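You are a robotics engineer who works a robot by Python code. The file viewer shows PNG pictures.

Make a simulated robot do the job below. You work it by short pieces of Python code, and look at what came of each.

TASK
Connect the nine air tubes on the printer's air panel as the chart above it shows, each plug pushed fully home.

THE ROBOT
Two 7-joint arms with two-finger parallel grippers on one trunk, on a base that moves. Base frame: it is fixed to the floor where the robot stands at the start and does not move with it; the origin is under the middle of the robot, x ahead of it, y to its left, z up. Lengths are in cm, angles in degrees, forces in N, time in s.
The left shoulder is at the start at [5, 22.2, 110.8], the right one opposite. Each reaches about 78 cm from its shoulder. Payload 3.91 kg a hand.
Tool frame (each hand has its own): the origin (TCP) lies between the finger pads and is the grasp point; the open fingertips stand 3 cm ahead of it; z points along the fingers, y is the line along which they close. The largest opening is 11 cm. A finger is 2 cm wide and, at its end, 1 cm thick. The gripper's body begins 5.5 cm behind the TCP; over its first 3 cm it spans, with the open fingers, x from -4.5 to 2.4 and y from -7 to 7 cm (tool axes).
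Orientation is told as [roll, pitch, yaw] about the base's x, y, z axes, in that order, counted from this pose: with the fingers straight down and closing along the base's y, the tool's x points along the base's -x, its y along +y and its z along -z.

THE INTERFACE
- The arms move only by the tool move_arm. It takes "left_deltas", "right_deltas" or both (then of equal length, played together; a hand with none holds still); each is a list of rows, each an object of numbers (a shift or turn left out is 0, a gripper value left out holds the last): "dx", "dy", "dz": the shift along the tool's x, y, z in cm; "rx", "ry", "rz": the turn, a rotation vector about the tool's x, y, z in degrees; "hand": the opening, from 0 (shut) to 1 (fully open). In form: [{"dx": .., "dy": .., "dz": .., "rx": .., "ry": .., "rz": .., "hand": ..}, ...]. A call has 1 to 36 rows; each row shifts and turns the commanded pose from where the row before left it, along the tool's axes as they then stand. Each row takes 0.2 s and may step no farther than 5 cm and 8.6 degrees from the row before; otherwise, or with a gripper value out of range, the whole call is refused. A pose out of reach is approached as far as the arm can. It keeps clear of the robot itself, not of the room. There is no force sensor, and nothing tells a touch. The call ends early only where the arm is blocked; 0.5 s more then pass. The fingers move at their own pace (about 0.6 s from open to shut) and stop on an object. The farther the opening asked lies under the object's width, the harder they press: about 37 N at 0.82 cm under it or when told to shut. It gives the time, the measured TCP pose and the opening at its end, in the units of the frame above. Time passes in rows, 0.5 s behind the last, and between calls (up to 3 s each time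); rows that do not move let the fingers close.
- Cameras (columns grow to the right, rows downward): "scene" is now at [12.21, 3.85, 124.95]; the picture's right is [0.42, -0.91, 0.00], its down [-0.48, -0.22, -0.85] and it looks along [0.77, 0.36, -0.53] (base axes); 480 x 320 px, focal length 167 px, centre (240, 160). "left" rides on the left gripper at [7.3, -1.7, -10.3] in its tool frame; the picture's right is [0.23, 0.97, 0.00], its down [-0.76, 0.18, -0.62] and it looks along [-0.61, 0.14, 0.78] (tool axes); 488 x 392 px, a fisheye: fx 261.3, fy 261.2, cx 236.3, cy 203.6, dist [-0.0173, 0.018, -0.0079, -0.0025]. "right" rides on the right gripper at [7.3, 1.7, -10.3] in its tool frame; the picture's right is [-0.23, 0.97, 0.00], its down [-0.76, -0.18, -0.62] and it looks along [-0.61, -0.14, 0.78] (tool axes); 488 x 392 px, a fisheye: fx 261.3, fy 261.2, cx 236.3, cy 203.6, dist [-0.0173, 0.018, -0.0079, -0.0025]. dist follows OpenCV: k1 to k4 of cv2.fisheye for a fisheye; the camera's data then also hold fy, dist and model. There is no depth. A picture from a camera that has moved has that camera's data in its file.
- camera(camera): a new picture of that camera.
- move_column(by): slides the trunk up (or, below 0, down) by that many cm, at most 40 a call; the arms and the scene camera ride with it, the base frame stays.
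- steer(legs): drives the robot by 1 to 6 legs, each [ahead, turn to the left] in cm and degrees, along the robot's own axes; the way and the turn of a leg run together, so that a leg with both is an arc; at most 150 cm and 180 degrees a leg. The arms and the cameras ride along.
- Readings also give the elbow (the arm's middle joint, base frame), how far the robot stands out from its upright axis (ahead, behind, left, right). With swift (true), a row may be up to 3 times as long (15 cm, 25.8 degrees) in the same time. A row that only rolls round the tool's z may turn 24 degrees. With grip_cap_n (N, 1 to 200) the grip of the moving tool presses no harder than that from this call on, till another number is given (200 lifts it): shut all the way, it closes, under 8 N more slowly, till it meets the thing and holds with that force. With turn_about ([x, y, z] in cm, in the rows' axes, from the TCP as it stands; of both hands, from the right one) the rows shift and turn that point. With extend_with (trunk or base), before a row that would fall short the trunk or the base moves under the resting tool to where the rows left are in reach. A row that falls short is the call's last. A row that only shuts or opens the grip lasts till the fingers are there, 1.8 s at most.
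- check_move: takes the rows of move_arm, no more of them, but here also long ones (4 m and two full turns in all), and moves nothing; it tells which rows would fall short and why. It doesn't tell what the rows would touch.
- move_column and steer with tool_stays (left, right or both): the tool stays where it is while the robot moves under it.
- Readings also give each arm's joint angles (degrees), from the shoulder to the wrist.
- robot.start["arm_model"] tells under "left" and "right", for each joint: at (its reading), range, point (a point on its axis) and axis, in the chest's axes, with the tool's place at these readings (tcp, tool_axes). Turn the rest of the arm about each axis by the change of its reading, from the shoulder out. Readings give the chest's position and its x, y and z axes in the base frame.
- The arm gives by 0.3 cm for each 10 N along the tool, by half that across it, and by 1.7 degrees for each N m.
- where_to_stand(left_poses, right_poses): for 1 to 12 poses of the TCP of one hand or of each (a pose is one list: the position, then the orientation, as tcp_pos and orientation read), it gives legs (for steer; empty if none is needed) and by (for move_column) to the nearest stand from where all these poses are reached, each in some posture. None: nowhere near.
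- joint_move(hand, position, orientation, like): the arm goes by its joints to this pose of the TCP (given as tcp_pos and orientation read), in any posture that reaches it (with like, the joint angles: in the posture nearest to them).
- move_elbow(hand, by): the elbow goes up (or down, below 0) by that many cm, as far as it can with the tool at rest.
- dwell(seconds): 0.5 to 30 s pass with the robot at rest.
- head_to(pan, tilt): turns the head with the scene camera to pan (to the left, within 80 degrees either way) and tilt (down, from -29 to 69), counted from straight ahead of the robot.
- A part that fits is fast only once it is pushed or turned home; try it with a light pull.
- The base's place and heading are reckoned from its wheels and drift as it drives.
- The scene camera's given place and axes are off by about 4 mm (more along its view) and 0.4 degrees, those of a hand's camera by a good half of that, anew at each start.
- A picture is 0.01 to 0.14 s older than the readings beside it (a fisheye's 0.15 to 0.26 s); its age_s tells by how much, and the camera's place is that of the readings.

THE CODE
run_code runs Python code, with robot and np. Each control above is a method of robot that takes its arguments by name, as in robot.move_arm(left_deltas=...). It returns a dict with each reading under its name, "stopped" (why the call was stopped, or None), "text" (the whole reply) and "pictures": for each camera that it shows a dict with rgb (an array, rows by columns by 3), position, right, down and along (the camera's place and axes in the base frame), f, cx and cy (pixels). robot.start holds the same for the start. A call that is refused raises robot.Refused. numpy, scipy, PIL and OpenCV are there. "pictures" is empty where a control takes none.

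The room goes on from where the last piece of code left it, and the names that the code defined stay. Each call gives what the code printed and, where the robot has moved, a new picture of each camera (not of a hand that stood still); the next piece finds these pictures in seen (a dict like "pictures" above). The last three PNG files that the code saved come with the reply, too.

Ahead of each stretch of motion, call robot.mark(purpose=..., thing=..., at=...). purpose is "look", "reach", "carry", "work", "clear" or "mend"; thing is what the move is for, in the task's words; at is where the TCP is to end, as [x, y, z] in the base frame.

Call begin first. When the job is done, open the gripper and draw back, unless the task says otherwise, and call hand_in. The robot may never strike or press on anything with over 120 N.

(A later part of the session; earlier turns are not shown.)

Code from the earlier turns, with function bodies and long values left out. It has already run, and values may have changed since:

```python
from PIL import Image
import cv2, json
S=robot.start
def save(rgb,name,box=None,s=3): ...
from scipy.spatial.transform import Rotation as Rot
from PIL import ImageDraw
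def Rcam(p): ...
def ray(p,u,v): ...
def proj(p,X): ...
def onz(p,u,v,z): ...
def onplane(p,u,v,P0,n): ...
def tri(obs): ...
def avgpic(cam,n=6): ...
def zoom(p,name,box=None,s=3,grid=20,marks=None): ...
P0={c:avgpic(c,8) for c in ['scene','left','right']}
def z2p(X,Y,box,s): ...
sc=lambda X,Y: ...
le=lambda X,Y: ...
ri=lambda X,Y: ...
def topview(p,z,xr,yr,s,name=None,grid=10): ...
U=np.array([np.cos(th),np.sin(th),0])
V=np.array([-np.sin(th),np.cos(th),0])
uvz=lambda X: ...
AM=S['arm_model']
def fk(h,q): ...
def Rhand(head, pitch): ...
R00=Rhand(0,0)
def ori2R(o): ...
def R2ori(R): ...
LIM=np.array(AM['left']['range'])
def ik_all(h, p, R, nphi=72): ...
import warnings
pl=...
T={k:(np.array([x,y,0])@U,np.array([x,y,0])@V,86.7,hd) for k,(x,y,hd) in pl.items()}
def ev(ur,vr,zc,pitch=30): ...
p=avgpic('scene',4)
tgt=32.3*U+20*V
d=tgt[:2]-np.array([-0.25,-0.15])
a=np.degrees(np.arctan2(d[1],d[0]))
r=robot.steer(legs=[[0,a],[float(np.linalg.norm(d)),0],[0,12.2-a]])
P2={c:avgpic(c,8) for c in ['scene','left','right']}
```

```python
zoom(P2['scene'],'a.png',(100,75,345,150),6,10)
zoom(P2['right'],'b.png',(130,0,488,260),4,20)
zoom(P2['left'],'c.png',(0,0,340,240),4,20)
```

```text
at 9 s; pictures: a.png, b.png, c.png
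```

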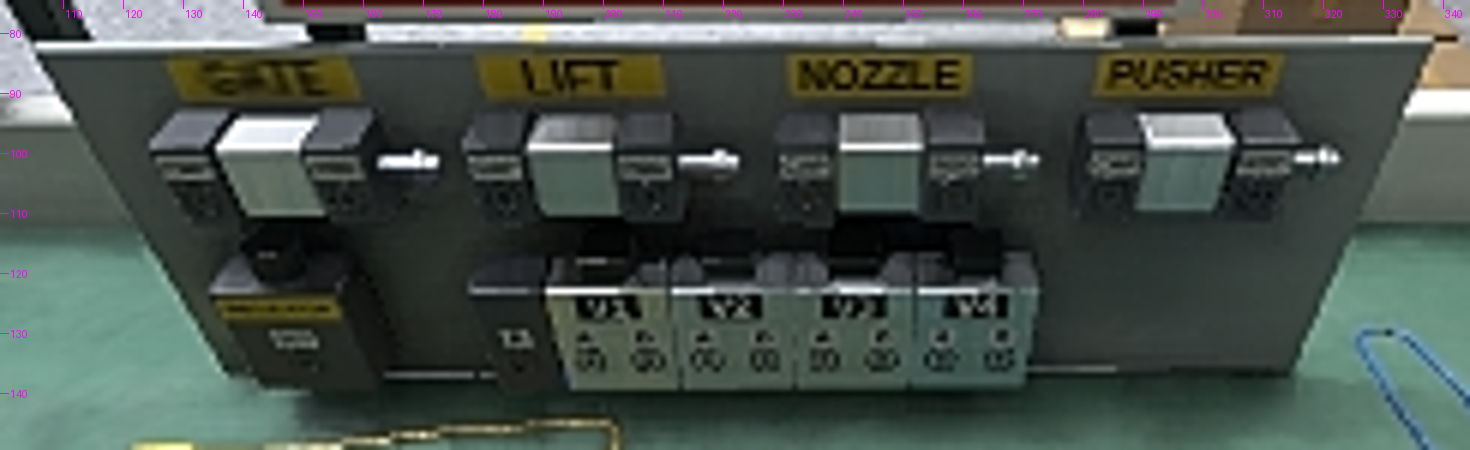

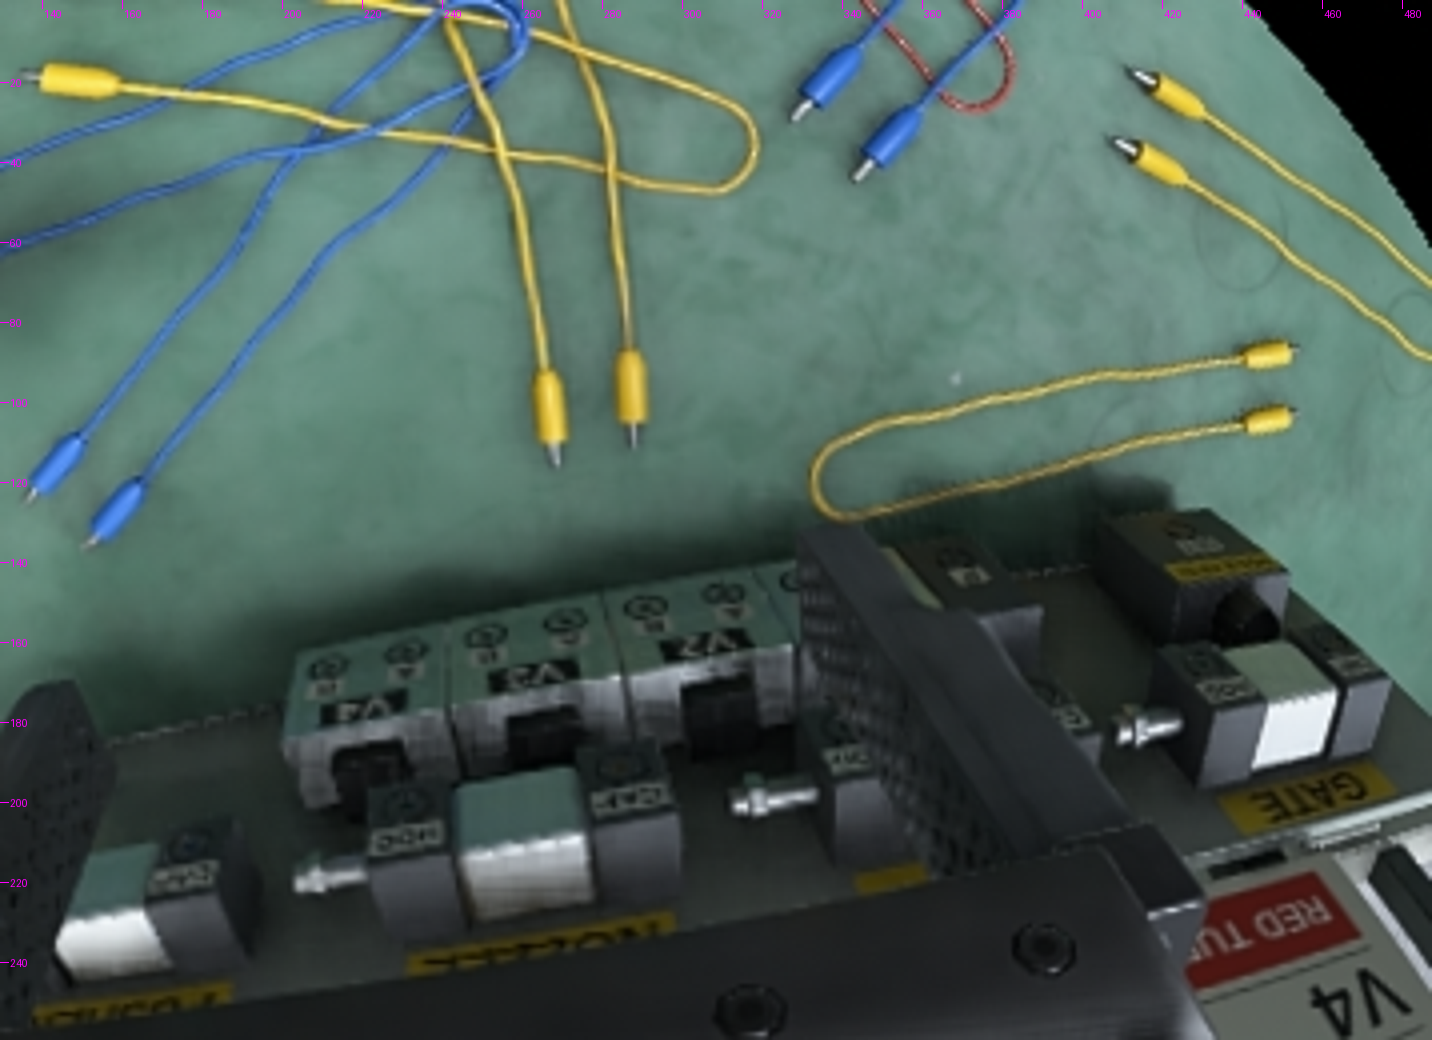

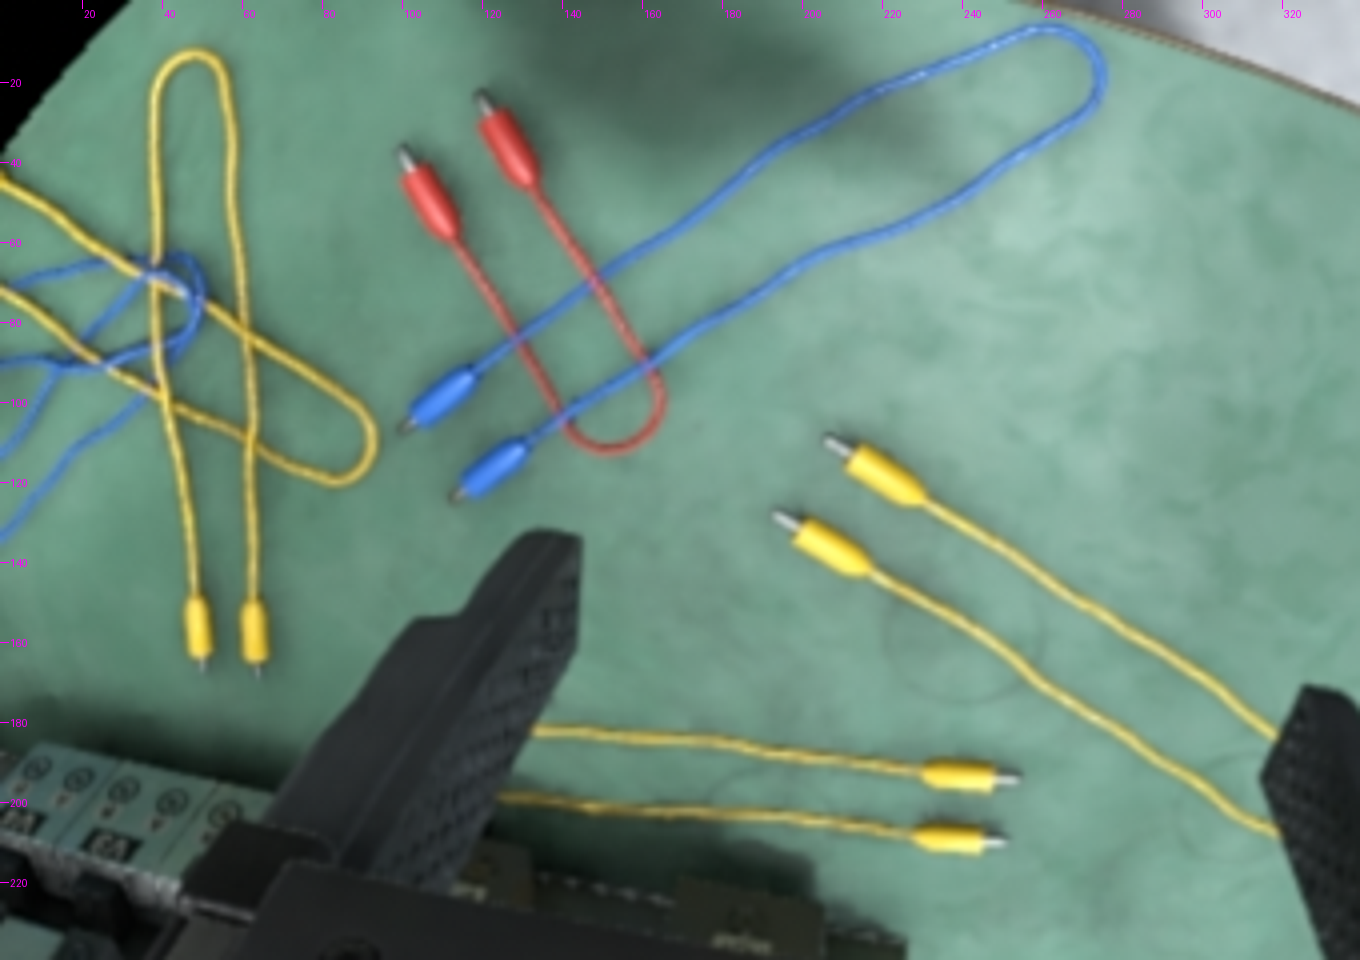

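```python
RW=np.array([U,V,[0,0,1.]])   # base -> work frame
def W(p):
    q=dict(p)
    for k in ('position','right','down','along'): q[k]=RW@np.asarray(p[k],float)
    return q
Q2={k:W(v) for k,v in P2.items()}
sc=lambda X,Y:(Q2['scene'],)+z2p(X,Y,(100,75),6)
s3=lambda X,Y:(Q2['scene'],)+z2p(X,Y,(0,0),3)
ri=lambda X,Y:(Q2['right'],)+z2p(X,Y,(130,0),4)
le=lambda X,Y:(Q2['left'],)+z2p(X,Y,(0,0),4)
for n,o in dict(M1=[s3(670,479),ri(549,407),le(199,627)],M2=[s3(702,476),ri(631,386),le(254,631)],
 M1b=[s3(670,479),ri(631,386),le(254,631)],M2b=[s3(702,476),ri(549,407),le(199,627)],
 L1=[s3(537,551),ri(890,138),le(493,470)],L2=[s3(554,576),ri(833,76),le(442,398)],
 Y1=[s3(381,453),ri(1268,420),le(950,839)],Y2=[s3(371,475),ri(1267,354),le(958,776)],
 Z1=[s3(402,544),ri(1160,164),le(832,548)],Z2=[s3(373,573),ri(1178,95),le(885,476)],
 V4B=[sc(1000,361),ri(329,668)],V4A=[sc(941,361),ri(407,654)],V3B=[sc(883,361),ri(487,637),le(37,767)],V3A=[sc(824,361),ri(567,621),le(78,778)],V2B=[sc(766,360),ri(646,608),le(123,790)],V2A=[sc(708,360),ri(724,594),le(172,803)],
 P=[sc(523,360),ri(955,557)],REG=[sc(307,362),ri(1180,529),le(748,918)],NC=[sc(805,196),ri(616,767)],NR=[sc(950,196),ri(409,803)],PC=[sc(1108,195),ri(187,845)],GR=[sc(345,198),ri(1203,662)],
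 ).items():
    X,e=tri(o); print(n,X.round(2),np.round(e,2))
topview(Q2['scene'],86.2,(48,112),(-35,90),11,'a.png')
```

```text
M1 [85.39 24.43 87.99] [2.25 2.25 0.44]
M2 [87.09 24.99 85.19] [2.22 1.47 0.9 ]
M1b [86.24 26.59 86.3 ] [0.55 0.38 0.43]
M2b [86.58 22.71 86.31] [0.61 0.39 0.5 ]
L1 [76.   40.49 86.11] [0.45 0.39 0.27]
L2 [72.91 38.02 86.16] [0.32 0.28 0.23]
Y1 [91.42 64.22 86.19] [0.53 0.39 0.32]
Y2 [87.44 63.67 86.26] [0.51 0.39 0.29]
Z1 [77.14 55.75 86.07] [0.39 0.32 0.26]
Z2 [73.42 57.27 86.11] [0.35 0.3  0.21]
V4B [94.7  10.33 91.55] [0.22 0.22]
V4A [94.95 13.99 91.34] [0.27 0.27]
V3B [90.7  17.67 95.62] [0.83 1.67 1.28]
V3A [90.59 20.97 95.77] [0.93 1.68 1.26]
V2B [90.6  24.2  95.85] [1.01 1.7  1.26]
V2A [90.6  27.43 95.88] [1.09 1.69 1.22]
P [95.34 40.58 90.95] [0.46 0.46]
REG [95.7  54.86 90.11] [0.62 0.38 0.5 ]
NC [ 94.55  22.08 103.17] [0.5 0.5]
NR [ 94.18  14.45 103.44] [0.26 0.26]
PC [ 93.99   5.99 103.64] [0.22 0.22]
GR [ 95.82  47.98 102.02] [0.55 0.55]
at 9 s; pictures: a.png
```

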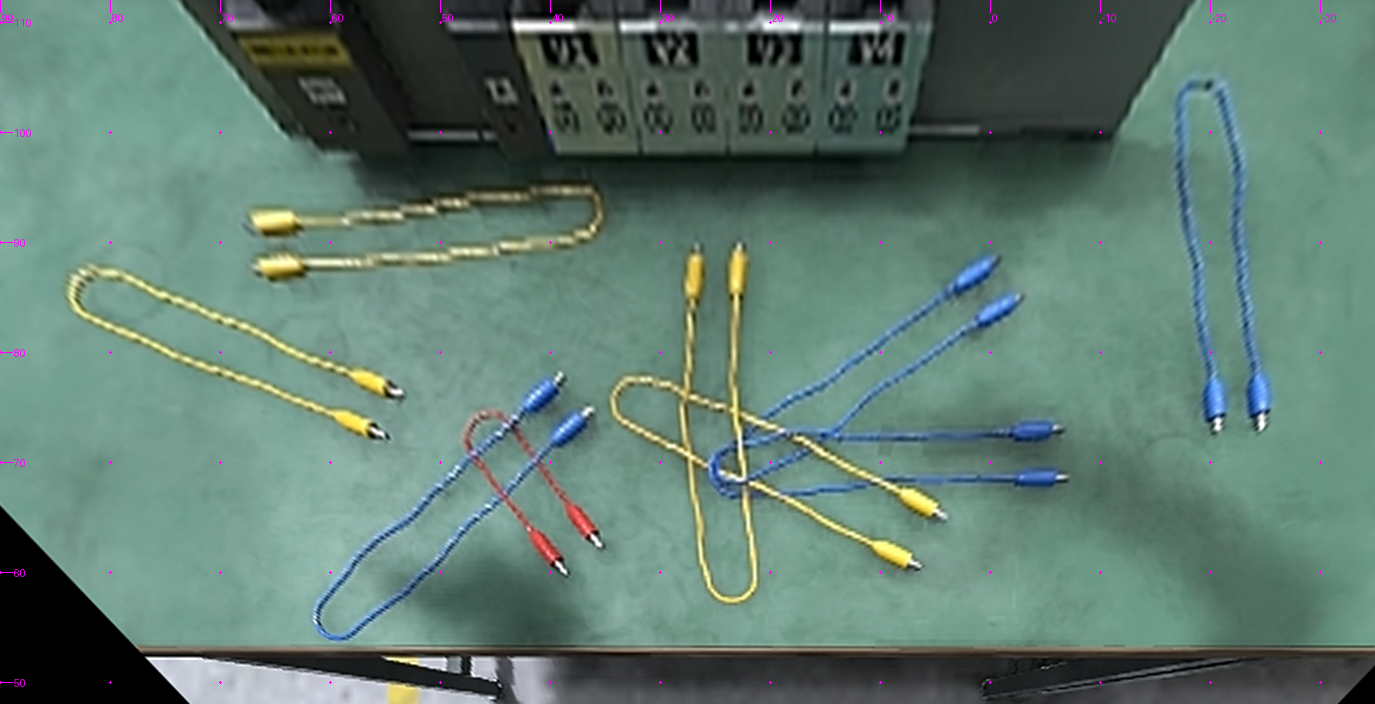

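```python
from scipy.spatial.transform import Slerp
def pose_of(r,h):
    return RW@np.array(r[h+'_tcp_pos'],float), RW@ori2R(r[h+'_orientation'])
last=r
for h in ('left','right'):
    p,R=pose_of(r,h); c=Q2[h]
    print(h,p.round(2),R2ori(R).round(2),'cam in tool',(R.T@(c['position']-p)).round(3),(Rcam(c)@R).round(4))
    pts=[p+R@np.array([x,y,z]) for x in (-1,1) for y in (-5.5,5.5) for z in (3,0)]
    zoom(c,h+'.png',(90,110,400,260),5,20,marks=proj(c,np.array(pts)))
print({k:v for k,v in r.items() if k not in('text','pictures')})
```

```text
left [ 65.86  58.11 116.  ] [ 0.1  0.  -0.1] cam in tool [  7.325  -1.664 -10.333] [[ 0.2247  0.9745  0.0015]
 [-0.7624  0.1768 -0.6226]
 [-0.607   0.1388  0.7825]]
right [ 79.53  18.38 122.13] [ 0.   0.  -0.3] cam in tool [  7.218   1.685 -10.49 ] [[-2.273e-01  9.739e-01  9.000e-04]
 [-7.613e-01 -1.771e-01 -6.237e-01]
 [-6.072e-01 -1.424e-01  7.816e-01]]
{'stopped': None, 'time': 9.3, 'left_tcp_pos': [52.09, 70.71, 116.0], 'left_orientation': [0.1, 0.0, 12.1], 'left_finger_gap': 11.01, 'left_joint angles': [0.7, 110.4, 15.6, 115.2, 115.5, -95.2, 29.2], 'left_elbow': [24.43, 77.19, 131.5], 'right_tcp_pos': [73.85, 34.77, 122.13], 'right_orientation': [0.0, 0.0, 11.9], 'right_finger_gap': 11.01, 'right_joint angles': [104.4, 8.4, -70.0, 69.1, -83.7, 115.4, -115.2], 'right_elbow': [65.81, 9.87, 128.59], 'trunk travel left (down, up)': [-44.8, 3.5], 'robot x, y, heading': [28.24, 27.02, 11.9], 'stands out': [51.0, 29.3, 57.0, 31.8], 'chest position': [28.03, 27.29, 120.55], 'chest axes': [[0.9783, 0.2071, 0.0], [-0.2071, 0.9783, 0.0002], [0.0001, -0.0002, 1.0]], 'head pan, tilt': [0.1, 48.1]}
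at 9 s; pictures: left.png, right.png
```

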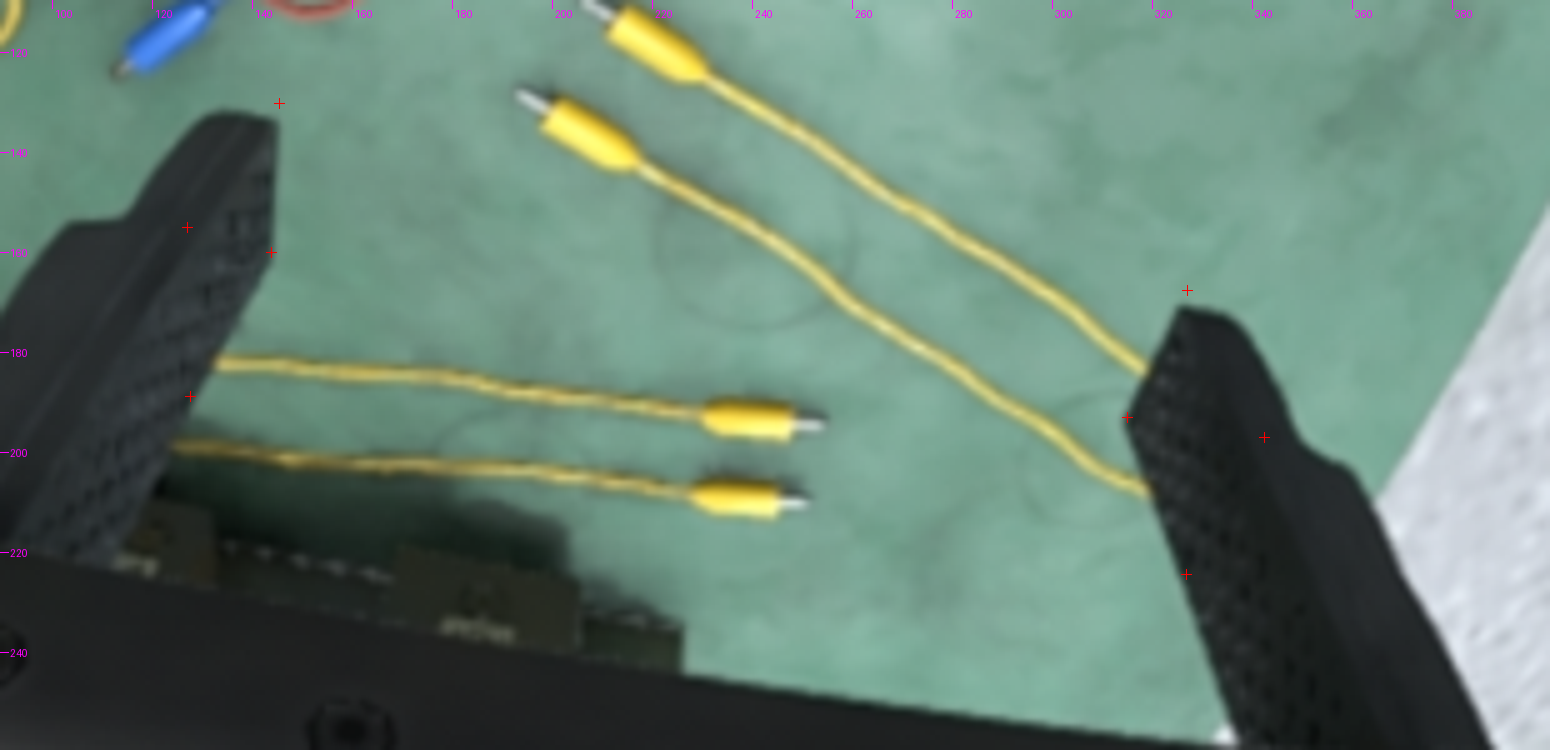

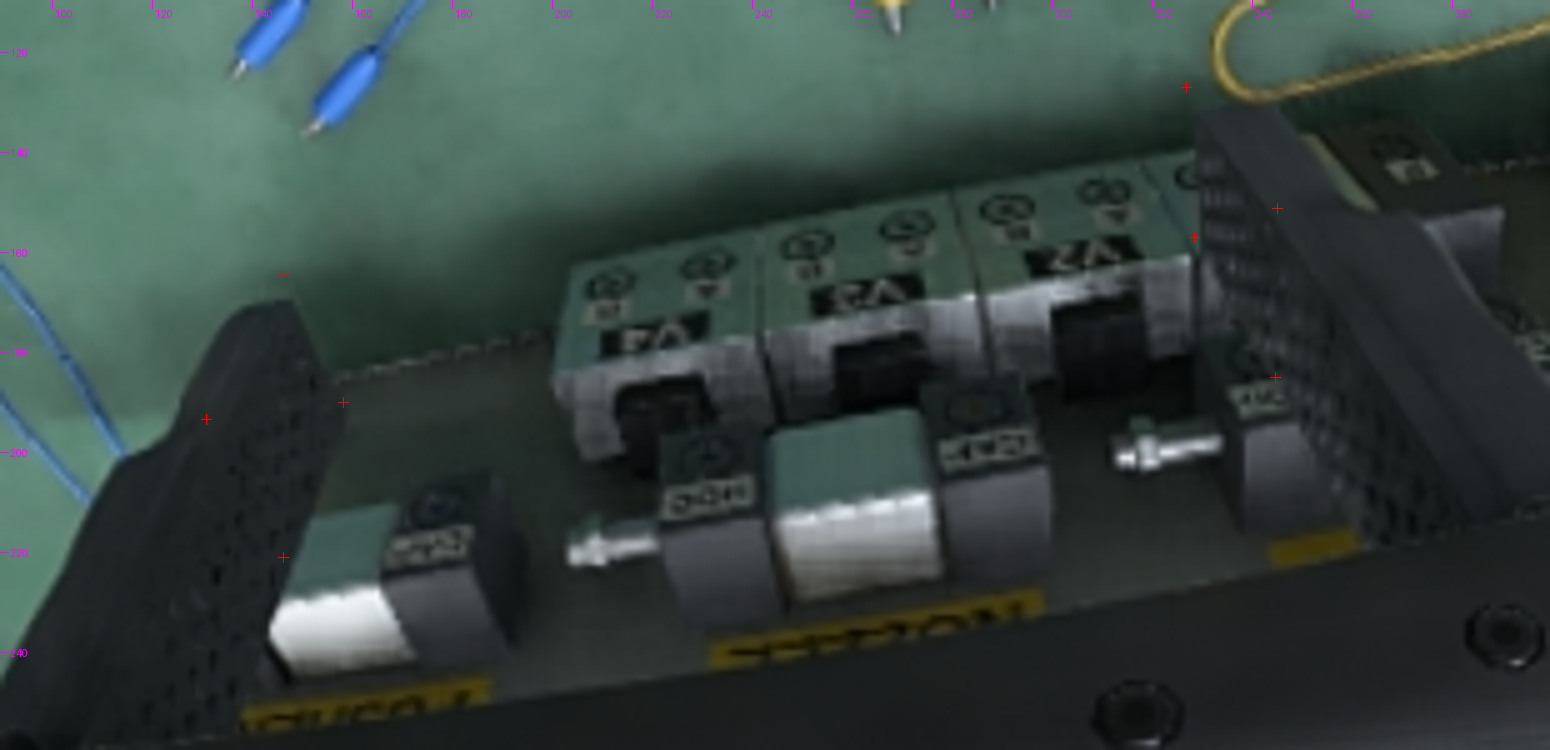

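```python
from scipy.interpolate import PchipInterpolator
for X,Y in [(987,210),(1258,213),(968,265),(1248,282),(1075,150),(1150,150),(1052,215),(1120,235)]:
    P=onplane(P0['scene'],*z2p(X,Y,(0,0),3),[44.1 if Y>200 and X not in(1052,1120) else 38,0,0],[1,0,0]); print((R00.T@(P-np.array(S['right_tcp_pos']))).round(1))
GZ=2.4
def RH(head,pitch,roll=0):
    return Rot.from_euler('z',head,degrees=True).as_matrix()@Rot.from_euler('x',roll,degrees=True).as_matrix()@Rhand(0,pitch)
def hpr(R):
    e=Rot.from_matrix(R@R00.T).as_euler('ZXY',degrees=True); return np.array([e[0],-e[2],e[1]])
def st2pose(s):
    R=RH(*s[3:6]); return np.array(s[:3])-GZ*R[:,2],R
def pose2st(p,R,ref=0):
    a=hpr(R); a[0]=ref+(a[0]-ref+180)%360-180; return np.r_[p+GZ*R[:,2],a]
ST={h:np.r_[pose2st(*pose_of(r,h)),11.0] for h in ('left','right')}   # G(u,v,z), heading, pitch, roll, gap
def path(s0,wps,v=4.4,w=8.0,ease=True,n=None):
    K=np.array([s0]+[np.array(x,float) for x in wps])
    def cost(a,b):
        (p,R),(q,Q)=st2pose(a),st2pose(b)
        return max(np.linalg.norm(p-q)/v,np.linalg.norm(a[3:6]-b[3:6])/w,1e-4)
    t=np.r_[0,np.cumsum([cost(K[i],K[i+1]) for i in range(len(K)-1)])]
    f=PchipInterpolator(t,K) if len(K)>2 else (lambda x:K[0]+np.outer(np.atleast_1d(x)/t[-1],K[1]-K[0]))
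    tt=np.linspace(0,t[-1],200); D=f(tt); c=np.r_[0,np.cumsum([cost(D[i],D[i+1]) for i in range(199)])]
    N=n or max(1,int(np.ceil(c[-1]+(1.2 if ease else 0)-1e-6)))
    wt=np.ones(N)
    if ease and N>=3: wt[0]=.55; wt[-1]=.35; 
    if ease and N>=6: wt[-2]=.8
    while wt.sum()<c[-1]-1e-6 and not n: wt=np.insert(wt,1,1.)
    return f(np.interp(np.cumsum(wt)/wt.sum()*c[-1],c,tt))
def rows_of(s0,P):
    out=[];p,R=st2pose(s0)
    for s in P:
        q,Q=st2pose(s); d=R.T@(q-p); rv=Rot.from_matrix(R.T@Q).as_rotvec(degrees=True)
        out.append(dict(dx=float(d[0]),dy=float(d[1]),dz=float(d[2]),rx=float(rv[0]),ry=float(rv[1]),rz=float(rv[2]),hand=float(np.clip(s[6]/11,0,1)))); p,R=q,Q
    return out
def check(h,P):
    rr=rows_of(ST[h],P) if len(P)<=36 else rows_of(ST[h],list(P[1::2])+[P[-1]])
    return robot.check_move(**{h+'_deltas':rr})['text']
LOG=[]
def go(left=None,right=None,verbose=True,**kw):
    global last
    PP={h:np.array(P) for h,P in (('left',left),('right',right)) if P is not None}
    N=max(len(P) for P in PP.values())
    for h in PP: PP[h]=np.vstack([PP[h]]+[PP[h][-1:]]*(N-len(PP[h])))
    for i in range(0,N,36):
        r=robot.move_arm(**{h+'_deltas':rows_of(ST[h],P[i:i+36]) for h,P in PP.items()},**kw); last=r
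        for h,P in PP.items():
            ST[h]=P[i:i+36][-1].copy(); m=pose2st(*pose_of(r,h),ref=ST[h][3]); LOG.append((h,ST[h].copy(),m,r))
            if verbose: print(h,'cmd',ST[h].round(2),'meas-cmd',(m-ST[h][:6]).round(2),'gap',r[h+'_finger_gap'],'q',r[h+'_joint angles'],'elbow',(RW@r[h+'_elbow']).round(0),'chest z',r['chest position'][2],'t',r['time'])
        if r['stopped']: print('STOPPED',r['stopped']); print(r['text']); break
    return r
def mark(purpose,thing,s): robot.mark(purpose=purpose,thing=thing,at=[float(x) for x in (RW.T@st2pose(s)[0]).round(1)])
np.set_printoptions(suppress=True,linewidth=200)
print(ST)
P=path(ST['right'],[[83,26.6,92.2,0,30,0,2.8]]); print(P.round(1)); print(check('right',P))
```

```text
[  2.5   6.1 -10.9]
[  2.5  -4.5 -11.1]
[ 2.5  6.4 -8.3]
[ 2.5 -5.3 -8.4]
[  8.6   3.6 -13.3]
[  8.6   1.3 -13.3]
[  8.6   3.7 -11.2]
[  8.6   1.3 -10.5]
{'left': array([ 65.8563776 ,  58.10935802, 113.60000366,  -0.1       ,   0.        ,   0.1       ,  11.        ]), 'right': array([ 79.52992697,  18.37841443, 119.73      ,  -0.3       ,  -0.        ,   0.        ,  11.        ])}
[[ 79.8  19.1 117.4  -0.3   2.5   0.   10.3]
 [ 80.3  20.3 113.3  -0.2   7.    0.    9.1]
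 [ 80.9  21.5 109.2  -0.2  11.5   0.    7.9]
 [ 81.4  22.8 105.1  -0.1  16.    0.    6.6]
 [ 81.9  24.  101.   -0.1  20.4   0.    5.4]
 [ 82.4  25.2  96.9  -0.1  24.9   0.    4.2]
 [ 82.8  26.2  93.6  -0.   28.4   0.    3.2]
 [ 83.   26.6  92.2   0.   30.    0.    2.8]]
every row is in reach
at 9 s; pictures: scene
```

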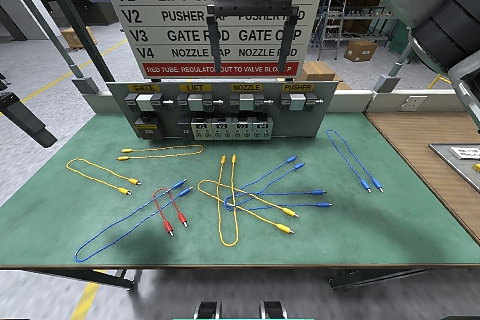

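```python
mark('reach','yellow tube plug for V2 B',[86.3,26.6,86.2,0,30,0])
go(right=P)
def pic(cam,n=8): return W(avgpic(cam,n))
def rot180(p,name,box=None,s=3,marks=None,gain=1.0,gamma=1.0):
    # upright enlargement; ticks give the ORIGINAL pixel coordinates
    rgb=p['rgb'] if isinstance(p,dict) else p
    if gain!=1 or gamma!=1: rgb=(np.clip((rgb/255.)**gamma*gain,0,1)*255).astype(np.uint8)
    if box is None: box=(0,0,rgb.shape[1],rgb.shape[0])
    box=tuple(int(b) for b in box)
    im=Image.fromarray(rgb).crop(box); im=im.resize((int(im.width*s),int(im.height*s)),Image.BICUBIC).rotate(180)
    d=ImageDraw.Draw(im); g=20 if s<6 else 10
    fx=lambda x:im.width-(x+.5-box[0])*s; fy=lambda y:im.height-(y+.5-box[1])*s
    for x in range((box[0]//g+1)*g,box[2],g): d.line([(fx(x),0),(fx(x),8)],fill=(255,0,255)); d.text((fx(x)+2,8),str(x),fill=(255,0,255))
    for y in range((box[1]//g+1)*g,box[3],g): d.line([(0,fy(y)),(8,fy(y))],fill=(255,0,255)); d.text((10,fy(y)-5),str(y),fill=(255,0,255))
    if marks is not None:
        for m in np.asarray(marks).reshape(-1,2): d.ellipse([fx(m[0])-1,fy(m[1])-1,fx(m[0])+1,fy(m[1])+1],fill=(255,0,0))
    if name: im.save(name)
    return im
A1=pic('right'); rot180(A1,'a.png',(40,30,460,300),3.5)
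```

```text
right cmd [83.  26.6 92.2  0.  30.   0.   2.8] meas-cmd [ 0.31  0.09  0.13 -0.15  0.1   0.09] gap 2.82 q [84.7, 2.7, -102.6, 86.0, -125.5, 75.8, -88.1] elbow [ 68.  -1. 117.] chest z 120.64 t 11.4
at 11 s; pictures: scene, right, a.png
```

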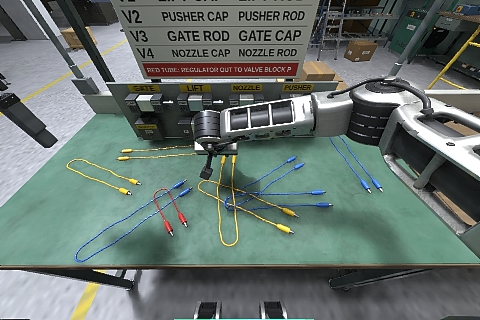

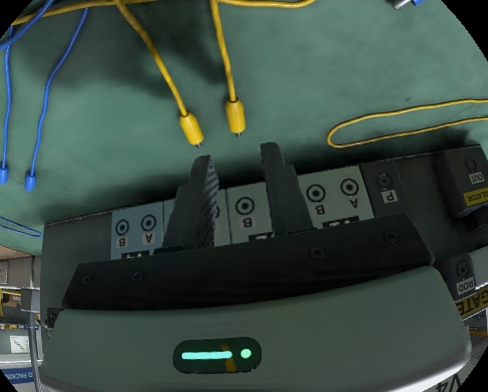

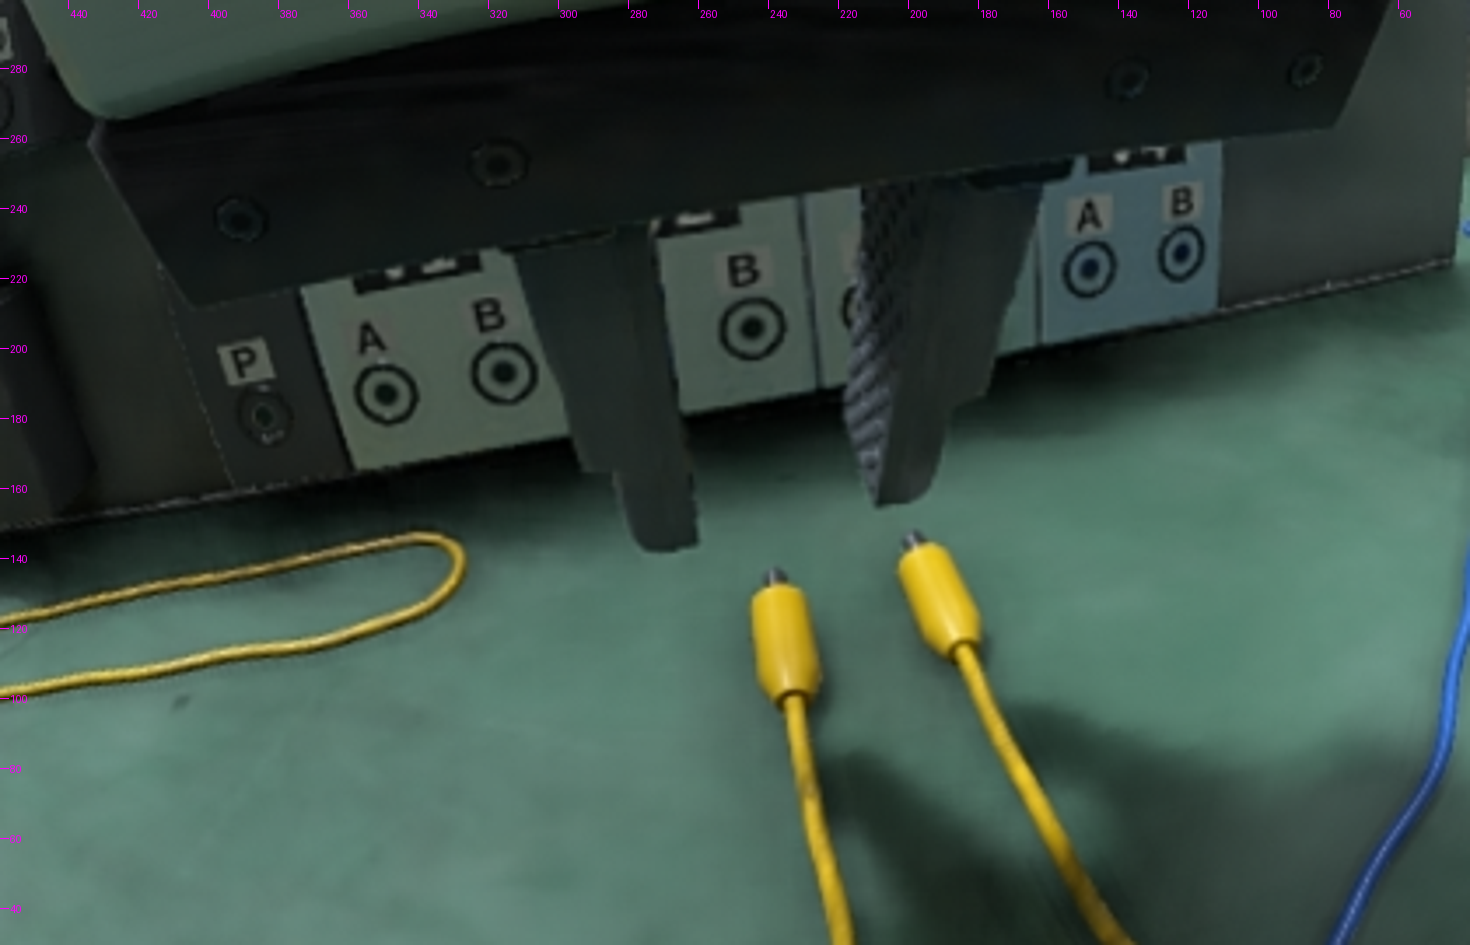

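```python
def rect(p,O,e1,e2,r1,r2,s):
    a=np.arange(r1[0],r1[1]+1e-9,1/s); b=np.arange(r2[0],r2[1]+1e-9,1/s)
    A,B=np.meshgrid(a,b); X=np.asarray(O,float)+A[...,None]*np.asarray(e1,float)+B[...,None]*np.asarray(e2,float)
    uv=proj(p,X).astype(np.float32)
    return cv2.remap(p['rgb'].astype(np.float32),uv[...,0],uv[...,1],cv2.INTER_CUBIC)
def front(p,u,vr,zr,s,gamma=.7):
    im=rect(p,[u,vr[1],zr[1]],[0,-1,0],[0,0,-1],(0,vr[1]-vr[0]),(0,zr[1]-zr[0]),s)
    im=Image.fromarray((np.clip(im/255,0,1)**gamma*255).astype(np.uint8)); d=ImageDraw.Draw(im)
    for v in range(int(np.ceil(vr[0]/2))*2,int(vr[1]),2): c=(vr[1]-v)*s; d.line([(c,0),(c,8)],fill=(255,0,255)); d.text((c+2,8),str(v),fill=(255,0,255))
    for z in range(int(np.ceil(zr[0]/2))*2,int(zr[1]),2): c=(zr[1]-z)*s; d.line([(0,c),(8,c)],fill=(255,0,255)); d.text((10,c-5),str(z),fill=(255,0,255))
    return im
def stack(ims,name,horiz=False):
    if horiz:
        o=Image.new('RGB',(sum(i.width for i in ims),max(i.height for i in ims))); x=0
        for i in ims: o.paste(i,(x,0)); x+=i.width
    else:
        o=Image.new('RGB',(max(i.width for i in ims),sum(i.height for i in ims))); y=0
        for i in ims: o.paste(i,(0,y)); y+=i.height
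    o.save(name)
ra=lambda X,Y:(A1,460-X/3.5-.5,300-Y/3.5-.5)
for n,o in dict(V4B=[ra(1181,253),ri(329,668)],V4A=[ra(1089,269),ri(407,654)],V2B=[ra(752,328),ri(646,608)],P=[ra(264,414),ri(955,557)],
   M1tip=[ra(775,573),ri(633,446)],M2tip=[ra(911,536),ri(557,465)],M1tail=[ra(792,697),ri(628,349)],M2tail=[ra(962,650),ri(546,369)]).items():
    X,e=tri(o); print(n,X.round(2),np.round(e,2))
stack([front(q,95.5,(5,60),(86,96),27) for q in (A1,Q2['right'],Q2['left'],Q2['scene'])],'a.png')
def top(p,c,z,R=5,s=50,marks=None):
    im=rect(p,[c[0]+R,c[1]+R,z],[0,-1,0],[-1,0,0],(0,2*R),(0,2*R),s)
    im=Image.fromarray(np.clip(im,0,255).astype(np.uint8)); d=ImageDraw.Draw(im)
    for v in range(int(np.ceil(c[1]-R)),int(c[1]+R)+1): x=(c[1]+R-v)*s; d.line([(x,0),(x,8)],fill=(255,0,255)); d.text((x+2,8),str(v),fill=(255,0,255))
    for u in range(int(np.ceil(c[0]-R)),int(c[0]+R)+1): y=(c[0]+R-u)*s; d.line([(0,y),(8,y)],fill=(255,0,255)); d.text((10,y-5),str(u),fill=(255,0,255))
    return im
stack([top(q,(86.5,24.7),86.2) for q in (A1,Q2['right'],Q2['left'])],'b.png',True)
```

```text
V4B [95.86  9.75 89.65] [0.14 0.14]
V4A [95.98 13.54 89.63] [0.11 0.11]
V2B [95.93 24.99 89.74] [0.11 0.11]
P [95.75 40.56 89.99] [0.03 0.03]
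M1tip [89.46 26.07 85.5 ] [0.14 0.14]
M2tip [89.73 22.32 85.49] [0.12 0.12]
M1tail [84.64 26.61 85.67] [0.17 0.17]
M2tail [84.94 22.7  85.51] [0.12 0.12]
at 11 s; pictures: a.png, b.png
```

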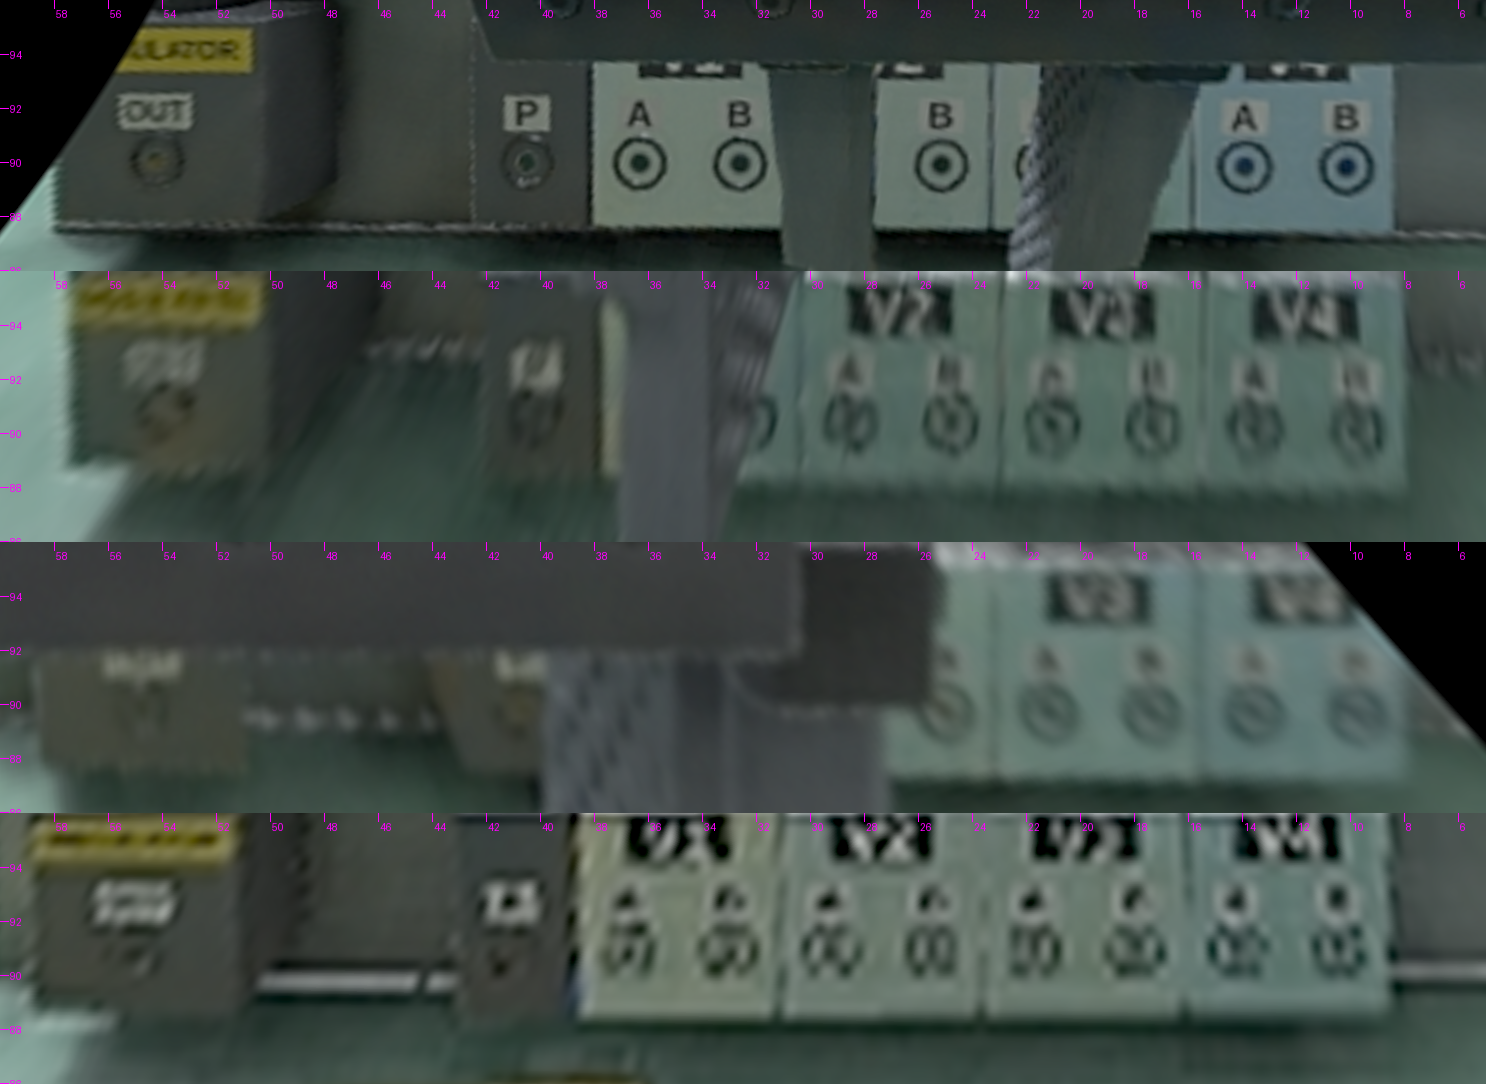

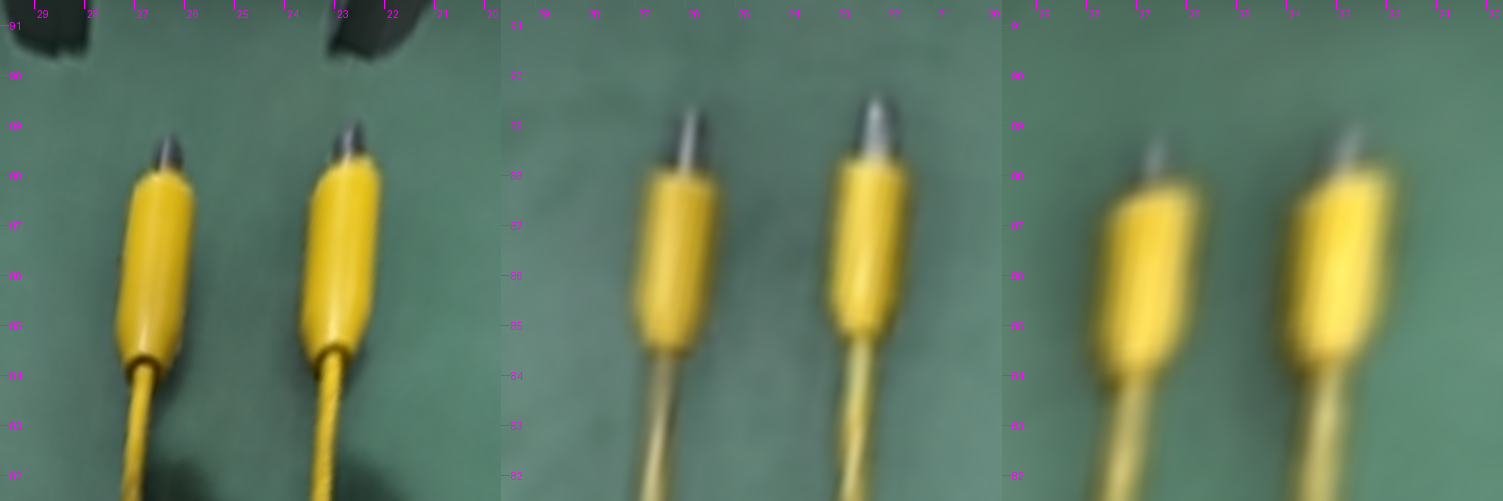

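```python
def zz(p,c,R=14,s=16,gamma=.7,marks=None):
    box=(int(c[0]-R),int(c[1]-R),int(c[0]+R),int(c[1]+R))
    rgb=((p['rgb']/255.)**gamma*255).astype(np.uint8)
    im=Image.fromarray(rgb).crop(box).resize((2*R*s,2*R*s),Image.BICUBIC); d=ImageDraw.Draw(im)
    for x in range((box[0]//5+1)*5,box[2],5):
        X=(x+.5-box[0])*s; d.line([(X,0),(X,8)],fill=(255,0,255)); d.text((X+2,8),str(x),fill=(255,0,255))
        for y in range((box[1]//5+1)*5,box[3],5): Y=(y+.5-box[1])*s; d.ellipse([X-1,Y-1,X+1,Y+1],fill=(255,0,255))
    for y in range((box[1]//5+1)*5,box[3],5): Y=(y+.5-box[1])*s; d.text((2,Y-5),str(y),fill=(255,0,255))
    if marks is not None:
        for m in np.asarray(marks).reshape(-1,2): X=(m[0]+.5-box[0])*s;Y=(m[1]+.5-box[1])*s; d.ellipse([X-1.5,Y-1.5,X+1.5,Y+1.5],fill=(255,0,0))
    return im
stack([zz(P0['right'],(332,145),20,10),zz(P0['right'],(150,180),20,10),zz(A1,(264,150),20,10),zz(A1,(207,165),20,10)],'a.png',True)
stack([zz(P0['left'],(140,145),20,10),zz(P0['left'],(324,182),20,10),zz(Q2['left'],(140,145),20,10),zz(Q2['left'],(324,182),20,10)],'b.png',True)
```

```text
at 11 s; pictures: a.png, b.png
```

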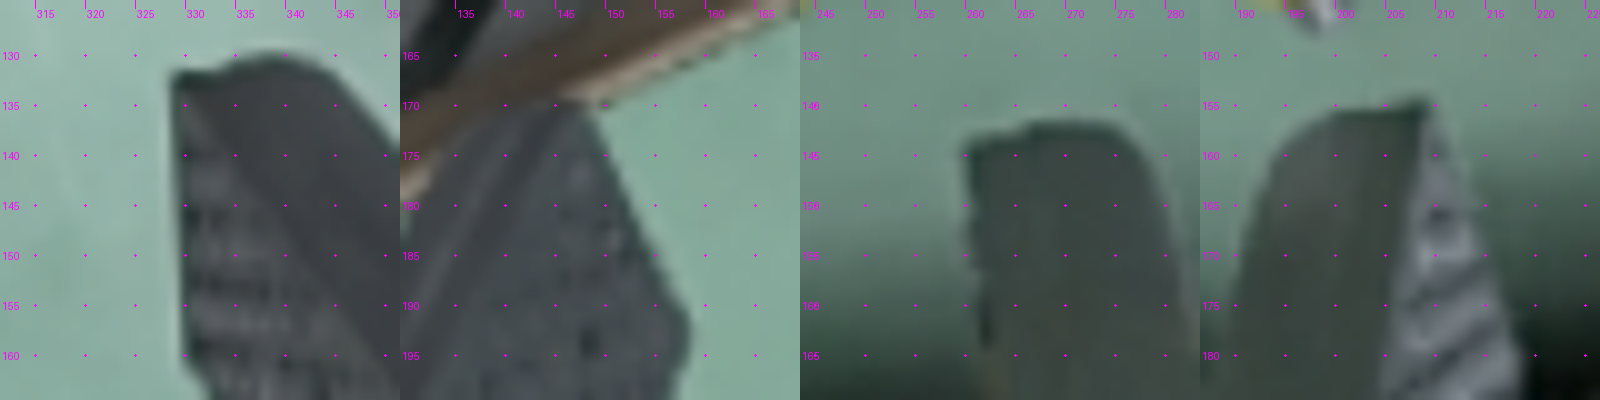

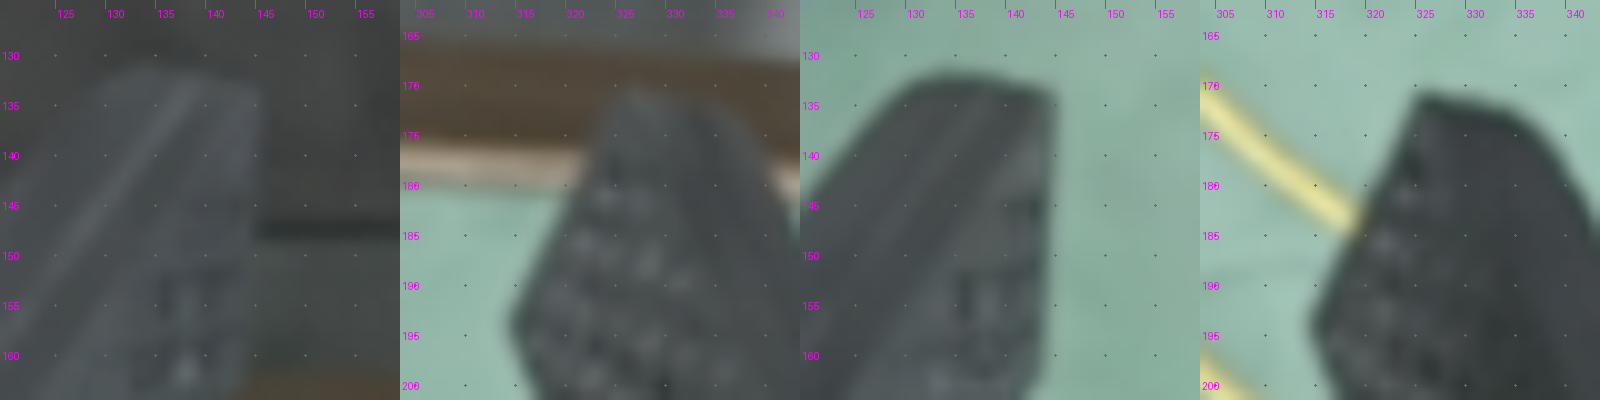

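```python
from scipy.optimize import least_squares, minimize
def orth(M):
    u,_,vt=np.linalg.svd(M); return u@vt
CAM={}
for h,sg in (('left',-1),('right',1)):
    Ms=[]
    for rr,pp in ((S,P0[h]),(LOG[0][3] if h=='right' else None,None)):
        pass
    sgm=np.array([[0.2285*-sg,0.9735,0.0],[-0.7615,-0.1785*sg,-0.6232],[-0.6067,-0.1425*sg,0.7820]])
    CAM[h]=dict(position=np.array([7.3,1.7*sg,-10.3]),R=orth(sgm))
def toolcam(h):
    c=dict(P0[h]); c['position']=CAM[h]['position']; c['right'],c['down'],c['along']=CAM[h]['R']; return c
FO={'right':[(5.505,328.3,131.3,0),(-5.505,148.2,169.7,0),(1.41,259.4,143.2,0),(-1.41,209.8,154.0,0),(5.505,329.6,160.6,1),(-5.505,159.0,192.8,1),(-1.41,219,180.5,1)],
    'left':[(-5.505,145.2,133.5,0),(5.505,325.2,170.3,0),(-5.505,143.7,161,1),(5.505,314,194,1)]}
for h in FO:
    c=toolcam(h)
    f=lambda x:np.concatenate([proj(c,[x[0] if k==0 else x[1],x[2]+y,x[3] if k==0 else x[4]])-[a,b] for y,a,b,k in FO[h]])
    s=least_squares(f,[1,-1,0,3,3]); print(h,s.x.round(3),s.fun.round(1))
print(A1['position'], st2pose(ST['right'])[0]+st2pose(ST['right'])[1]@CAM['right']['position'], pose_of(last,'right')[0]+pose_of(last,'right')[1]@CAM['right']['position'])
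print((Rcam(A1)@pose_of(last,'right')[1]).round(4))
ims=[Image.fromarray((np.clip(rect(A1,[95.8,v+1.6,91.4],[0,-1,0],[0,0,-1],(0,3.2),(0,3.2),70)/255,0,1)**.6*255).astype(np.uint8)) for v in (54.3,40.6,36.4,32.6,25.1,13.8,10)]
stack(ims,'a.png',True)
```

```text
right [ 0.835 -1.076  0.061  3.075  3.073] [ 0.   0.3 -0.5 -0.7 -0.8  0.6  0.7 -0.1  0.2 -0.6  0.2  0.4  0.1  0.1]
left [ 0.735 -1.126  0.004  3.081  3.065] [ 0.1 -0.2 -0.1  0.3 -0.  -0.1 -0.   0.1]
[70.54397545 28.30147219 99.65      ] [70.32801455 28.3        99.54852263] [70.62824423 28.41409558 99.66258463]
[[-0.2292  0.9734  0.0018]
 [-0.7611 -0.178  -0.6238]
 [-0.6068 -0.1444  0.7816]]
at 11 s; pictures: a.png
```

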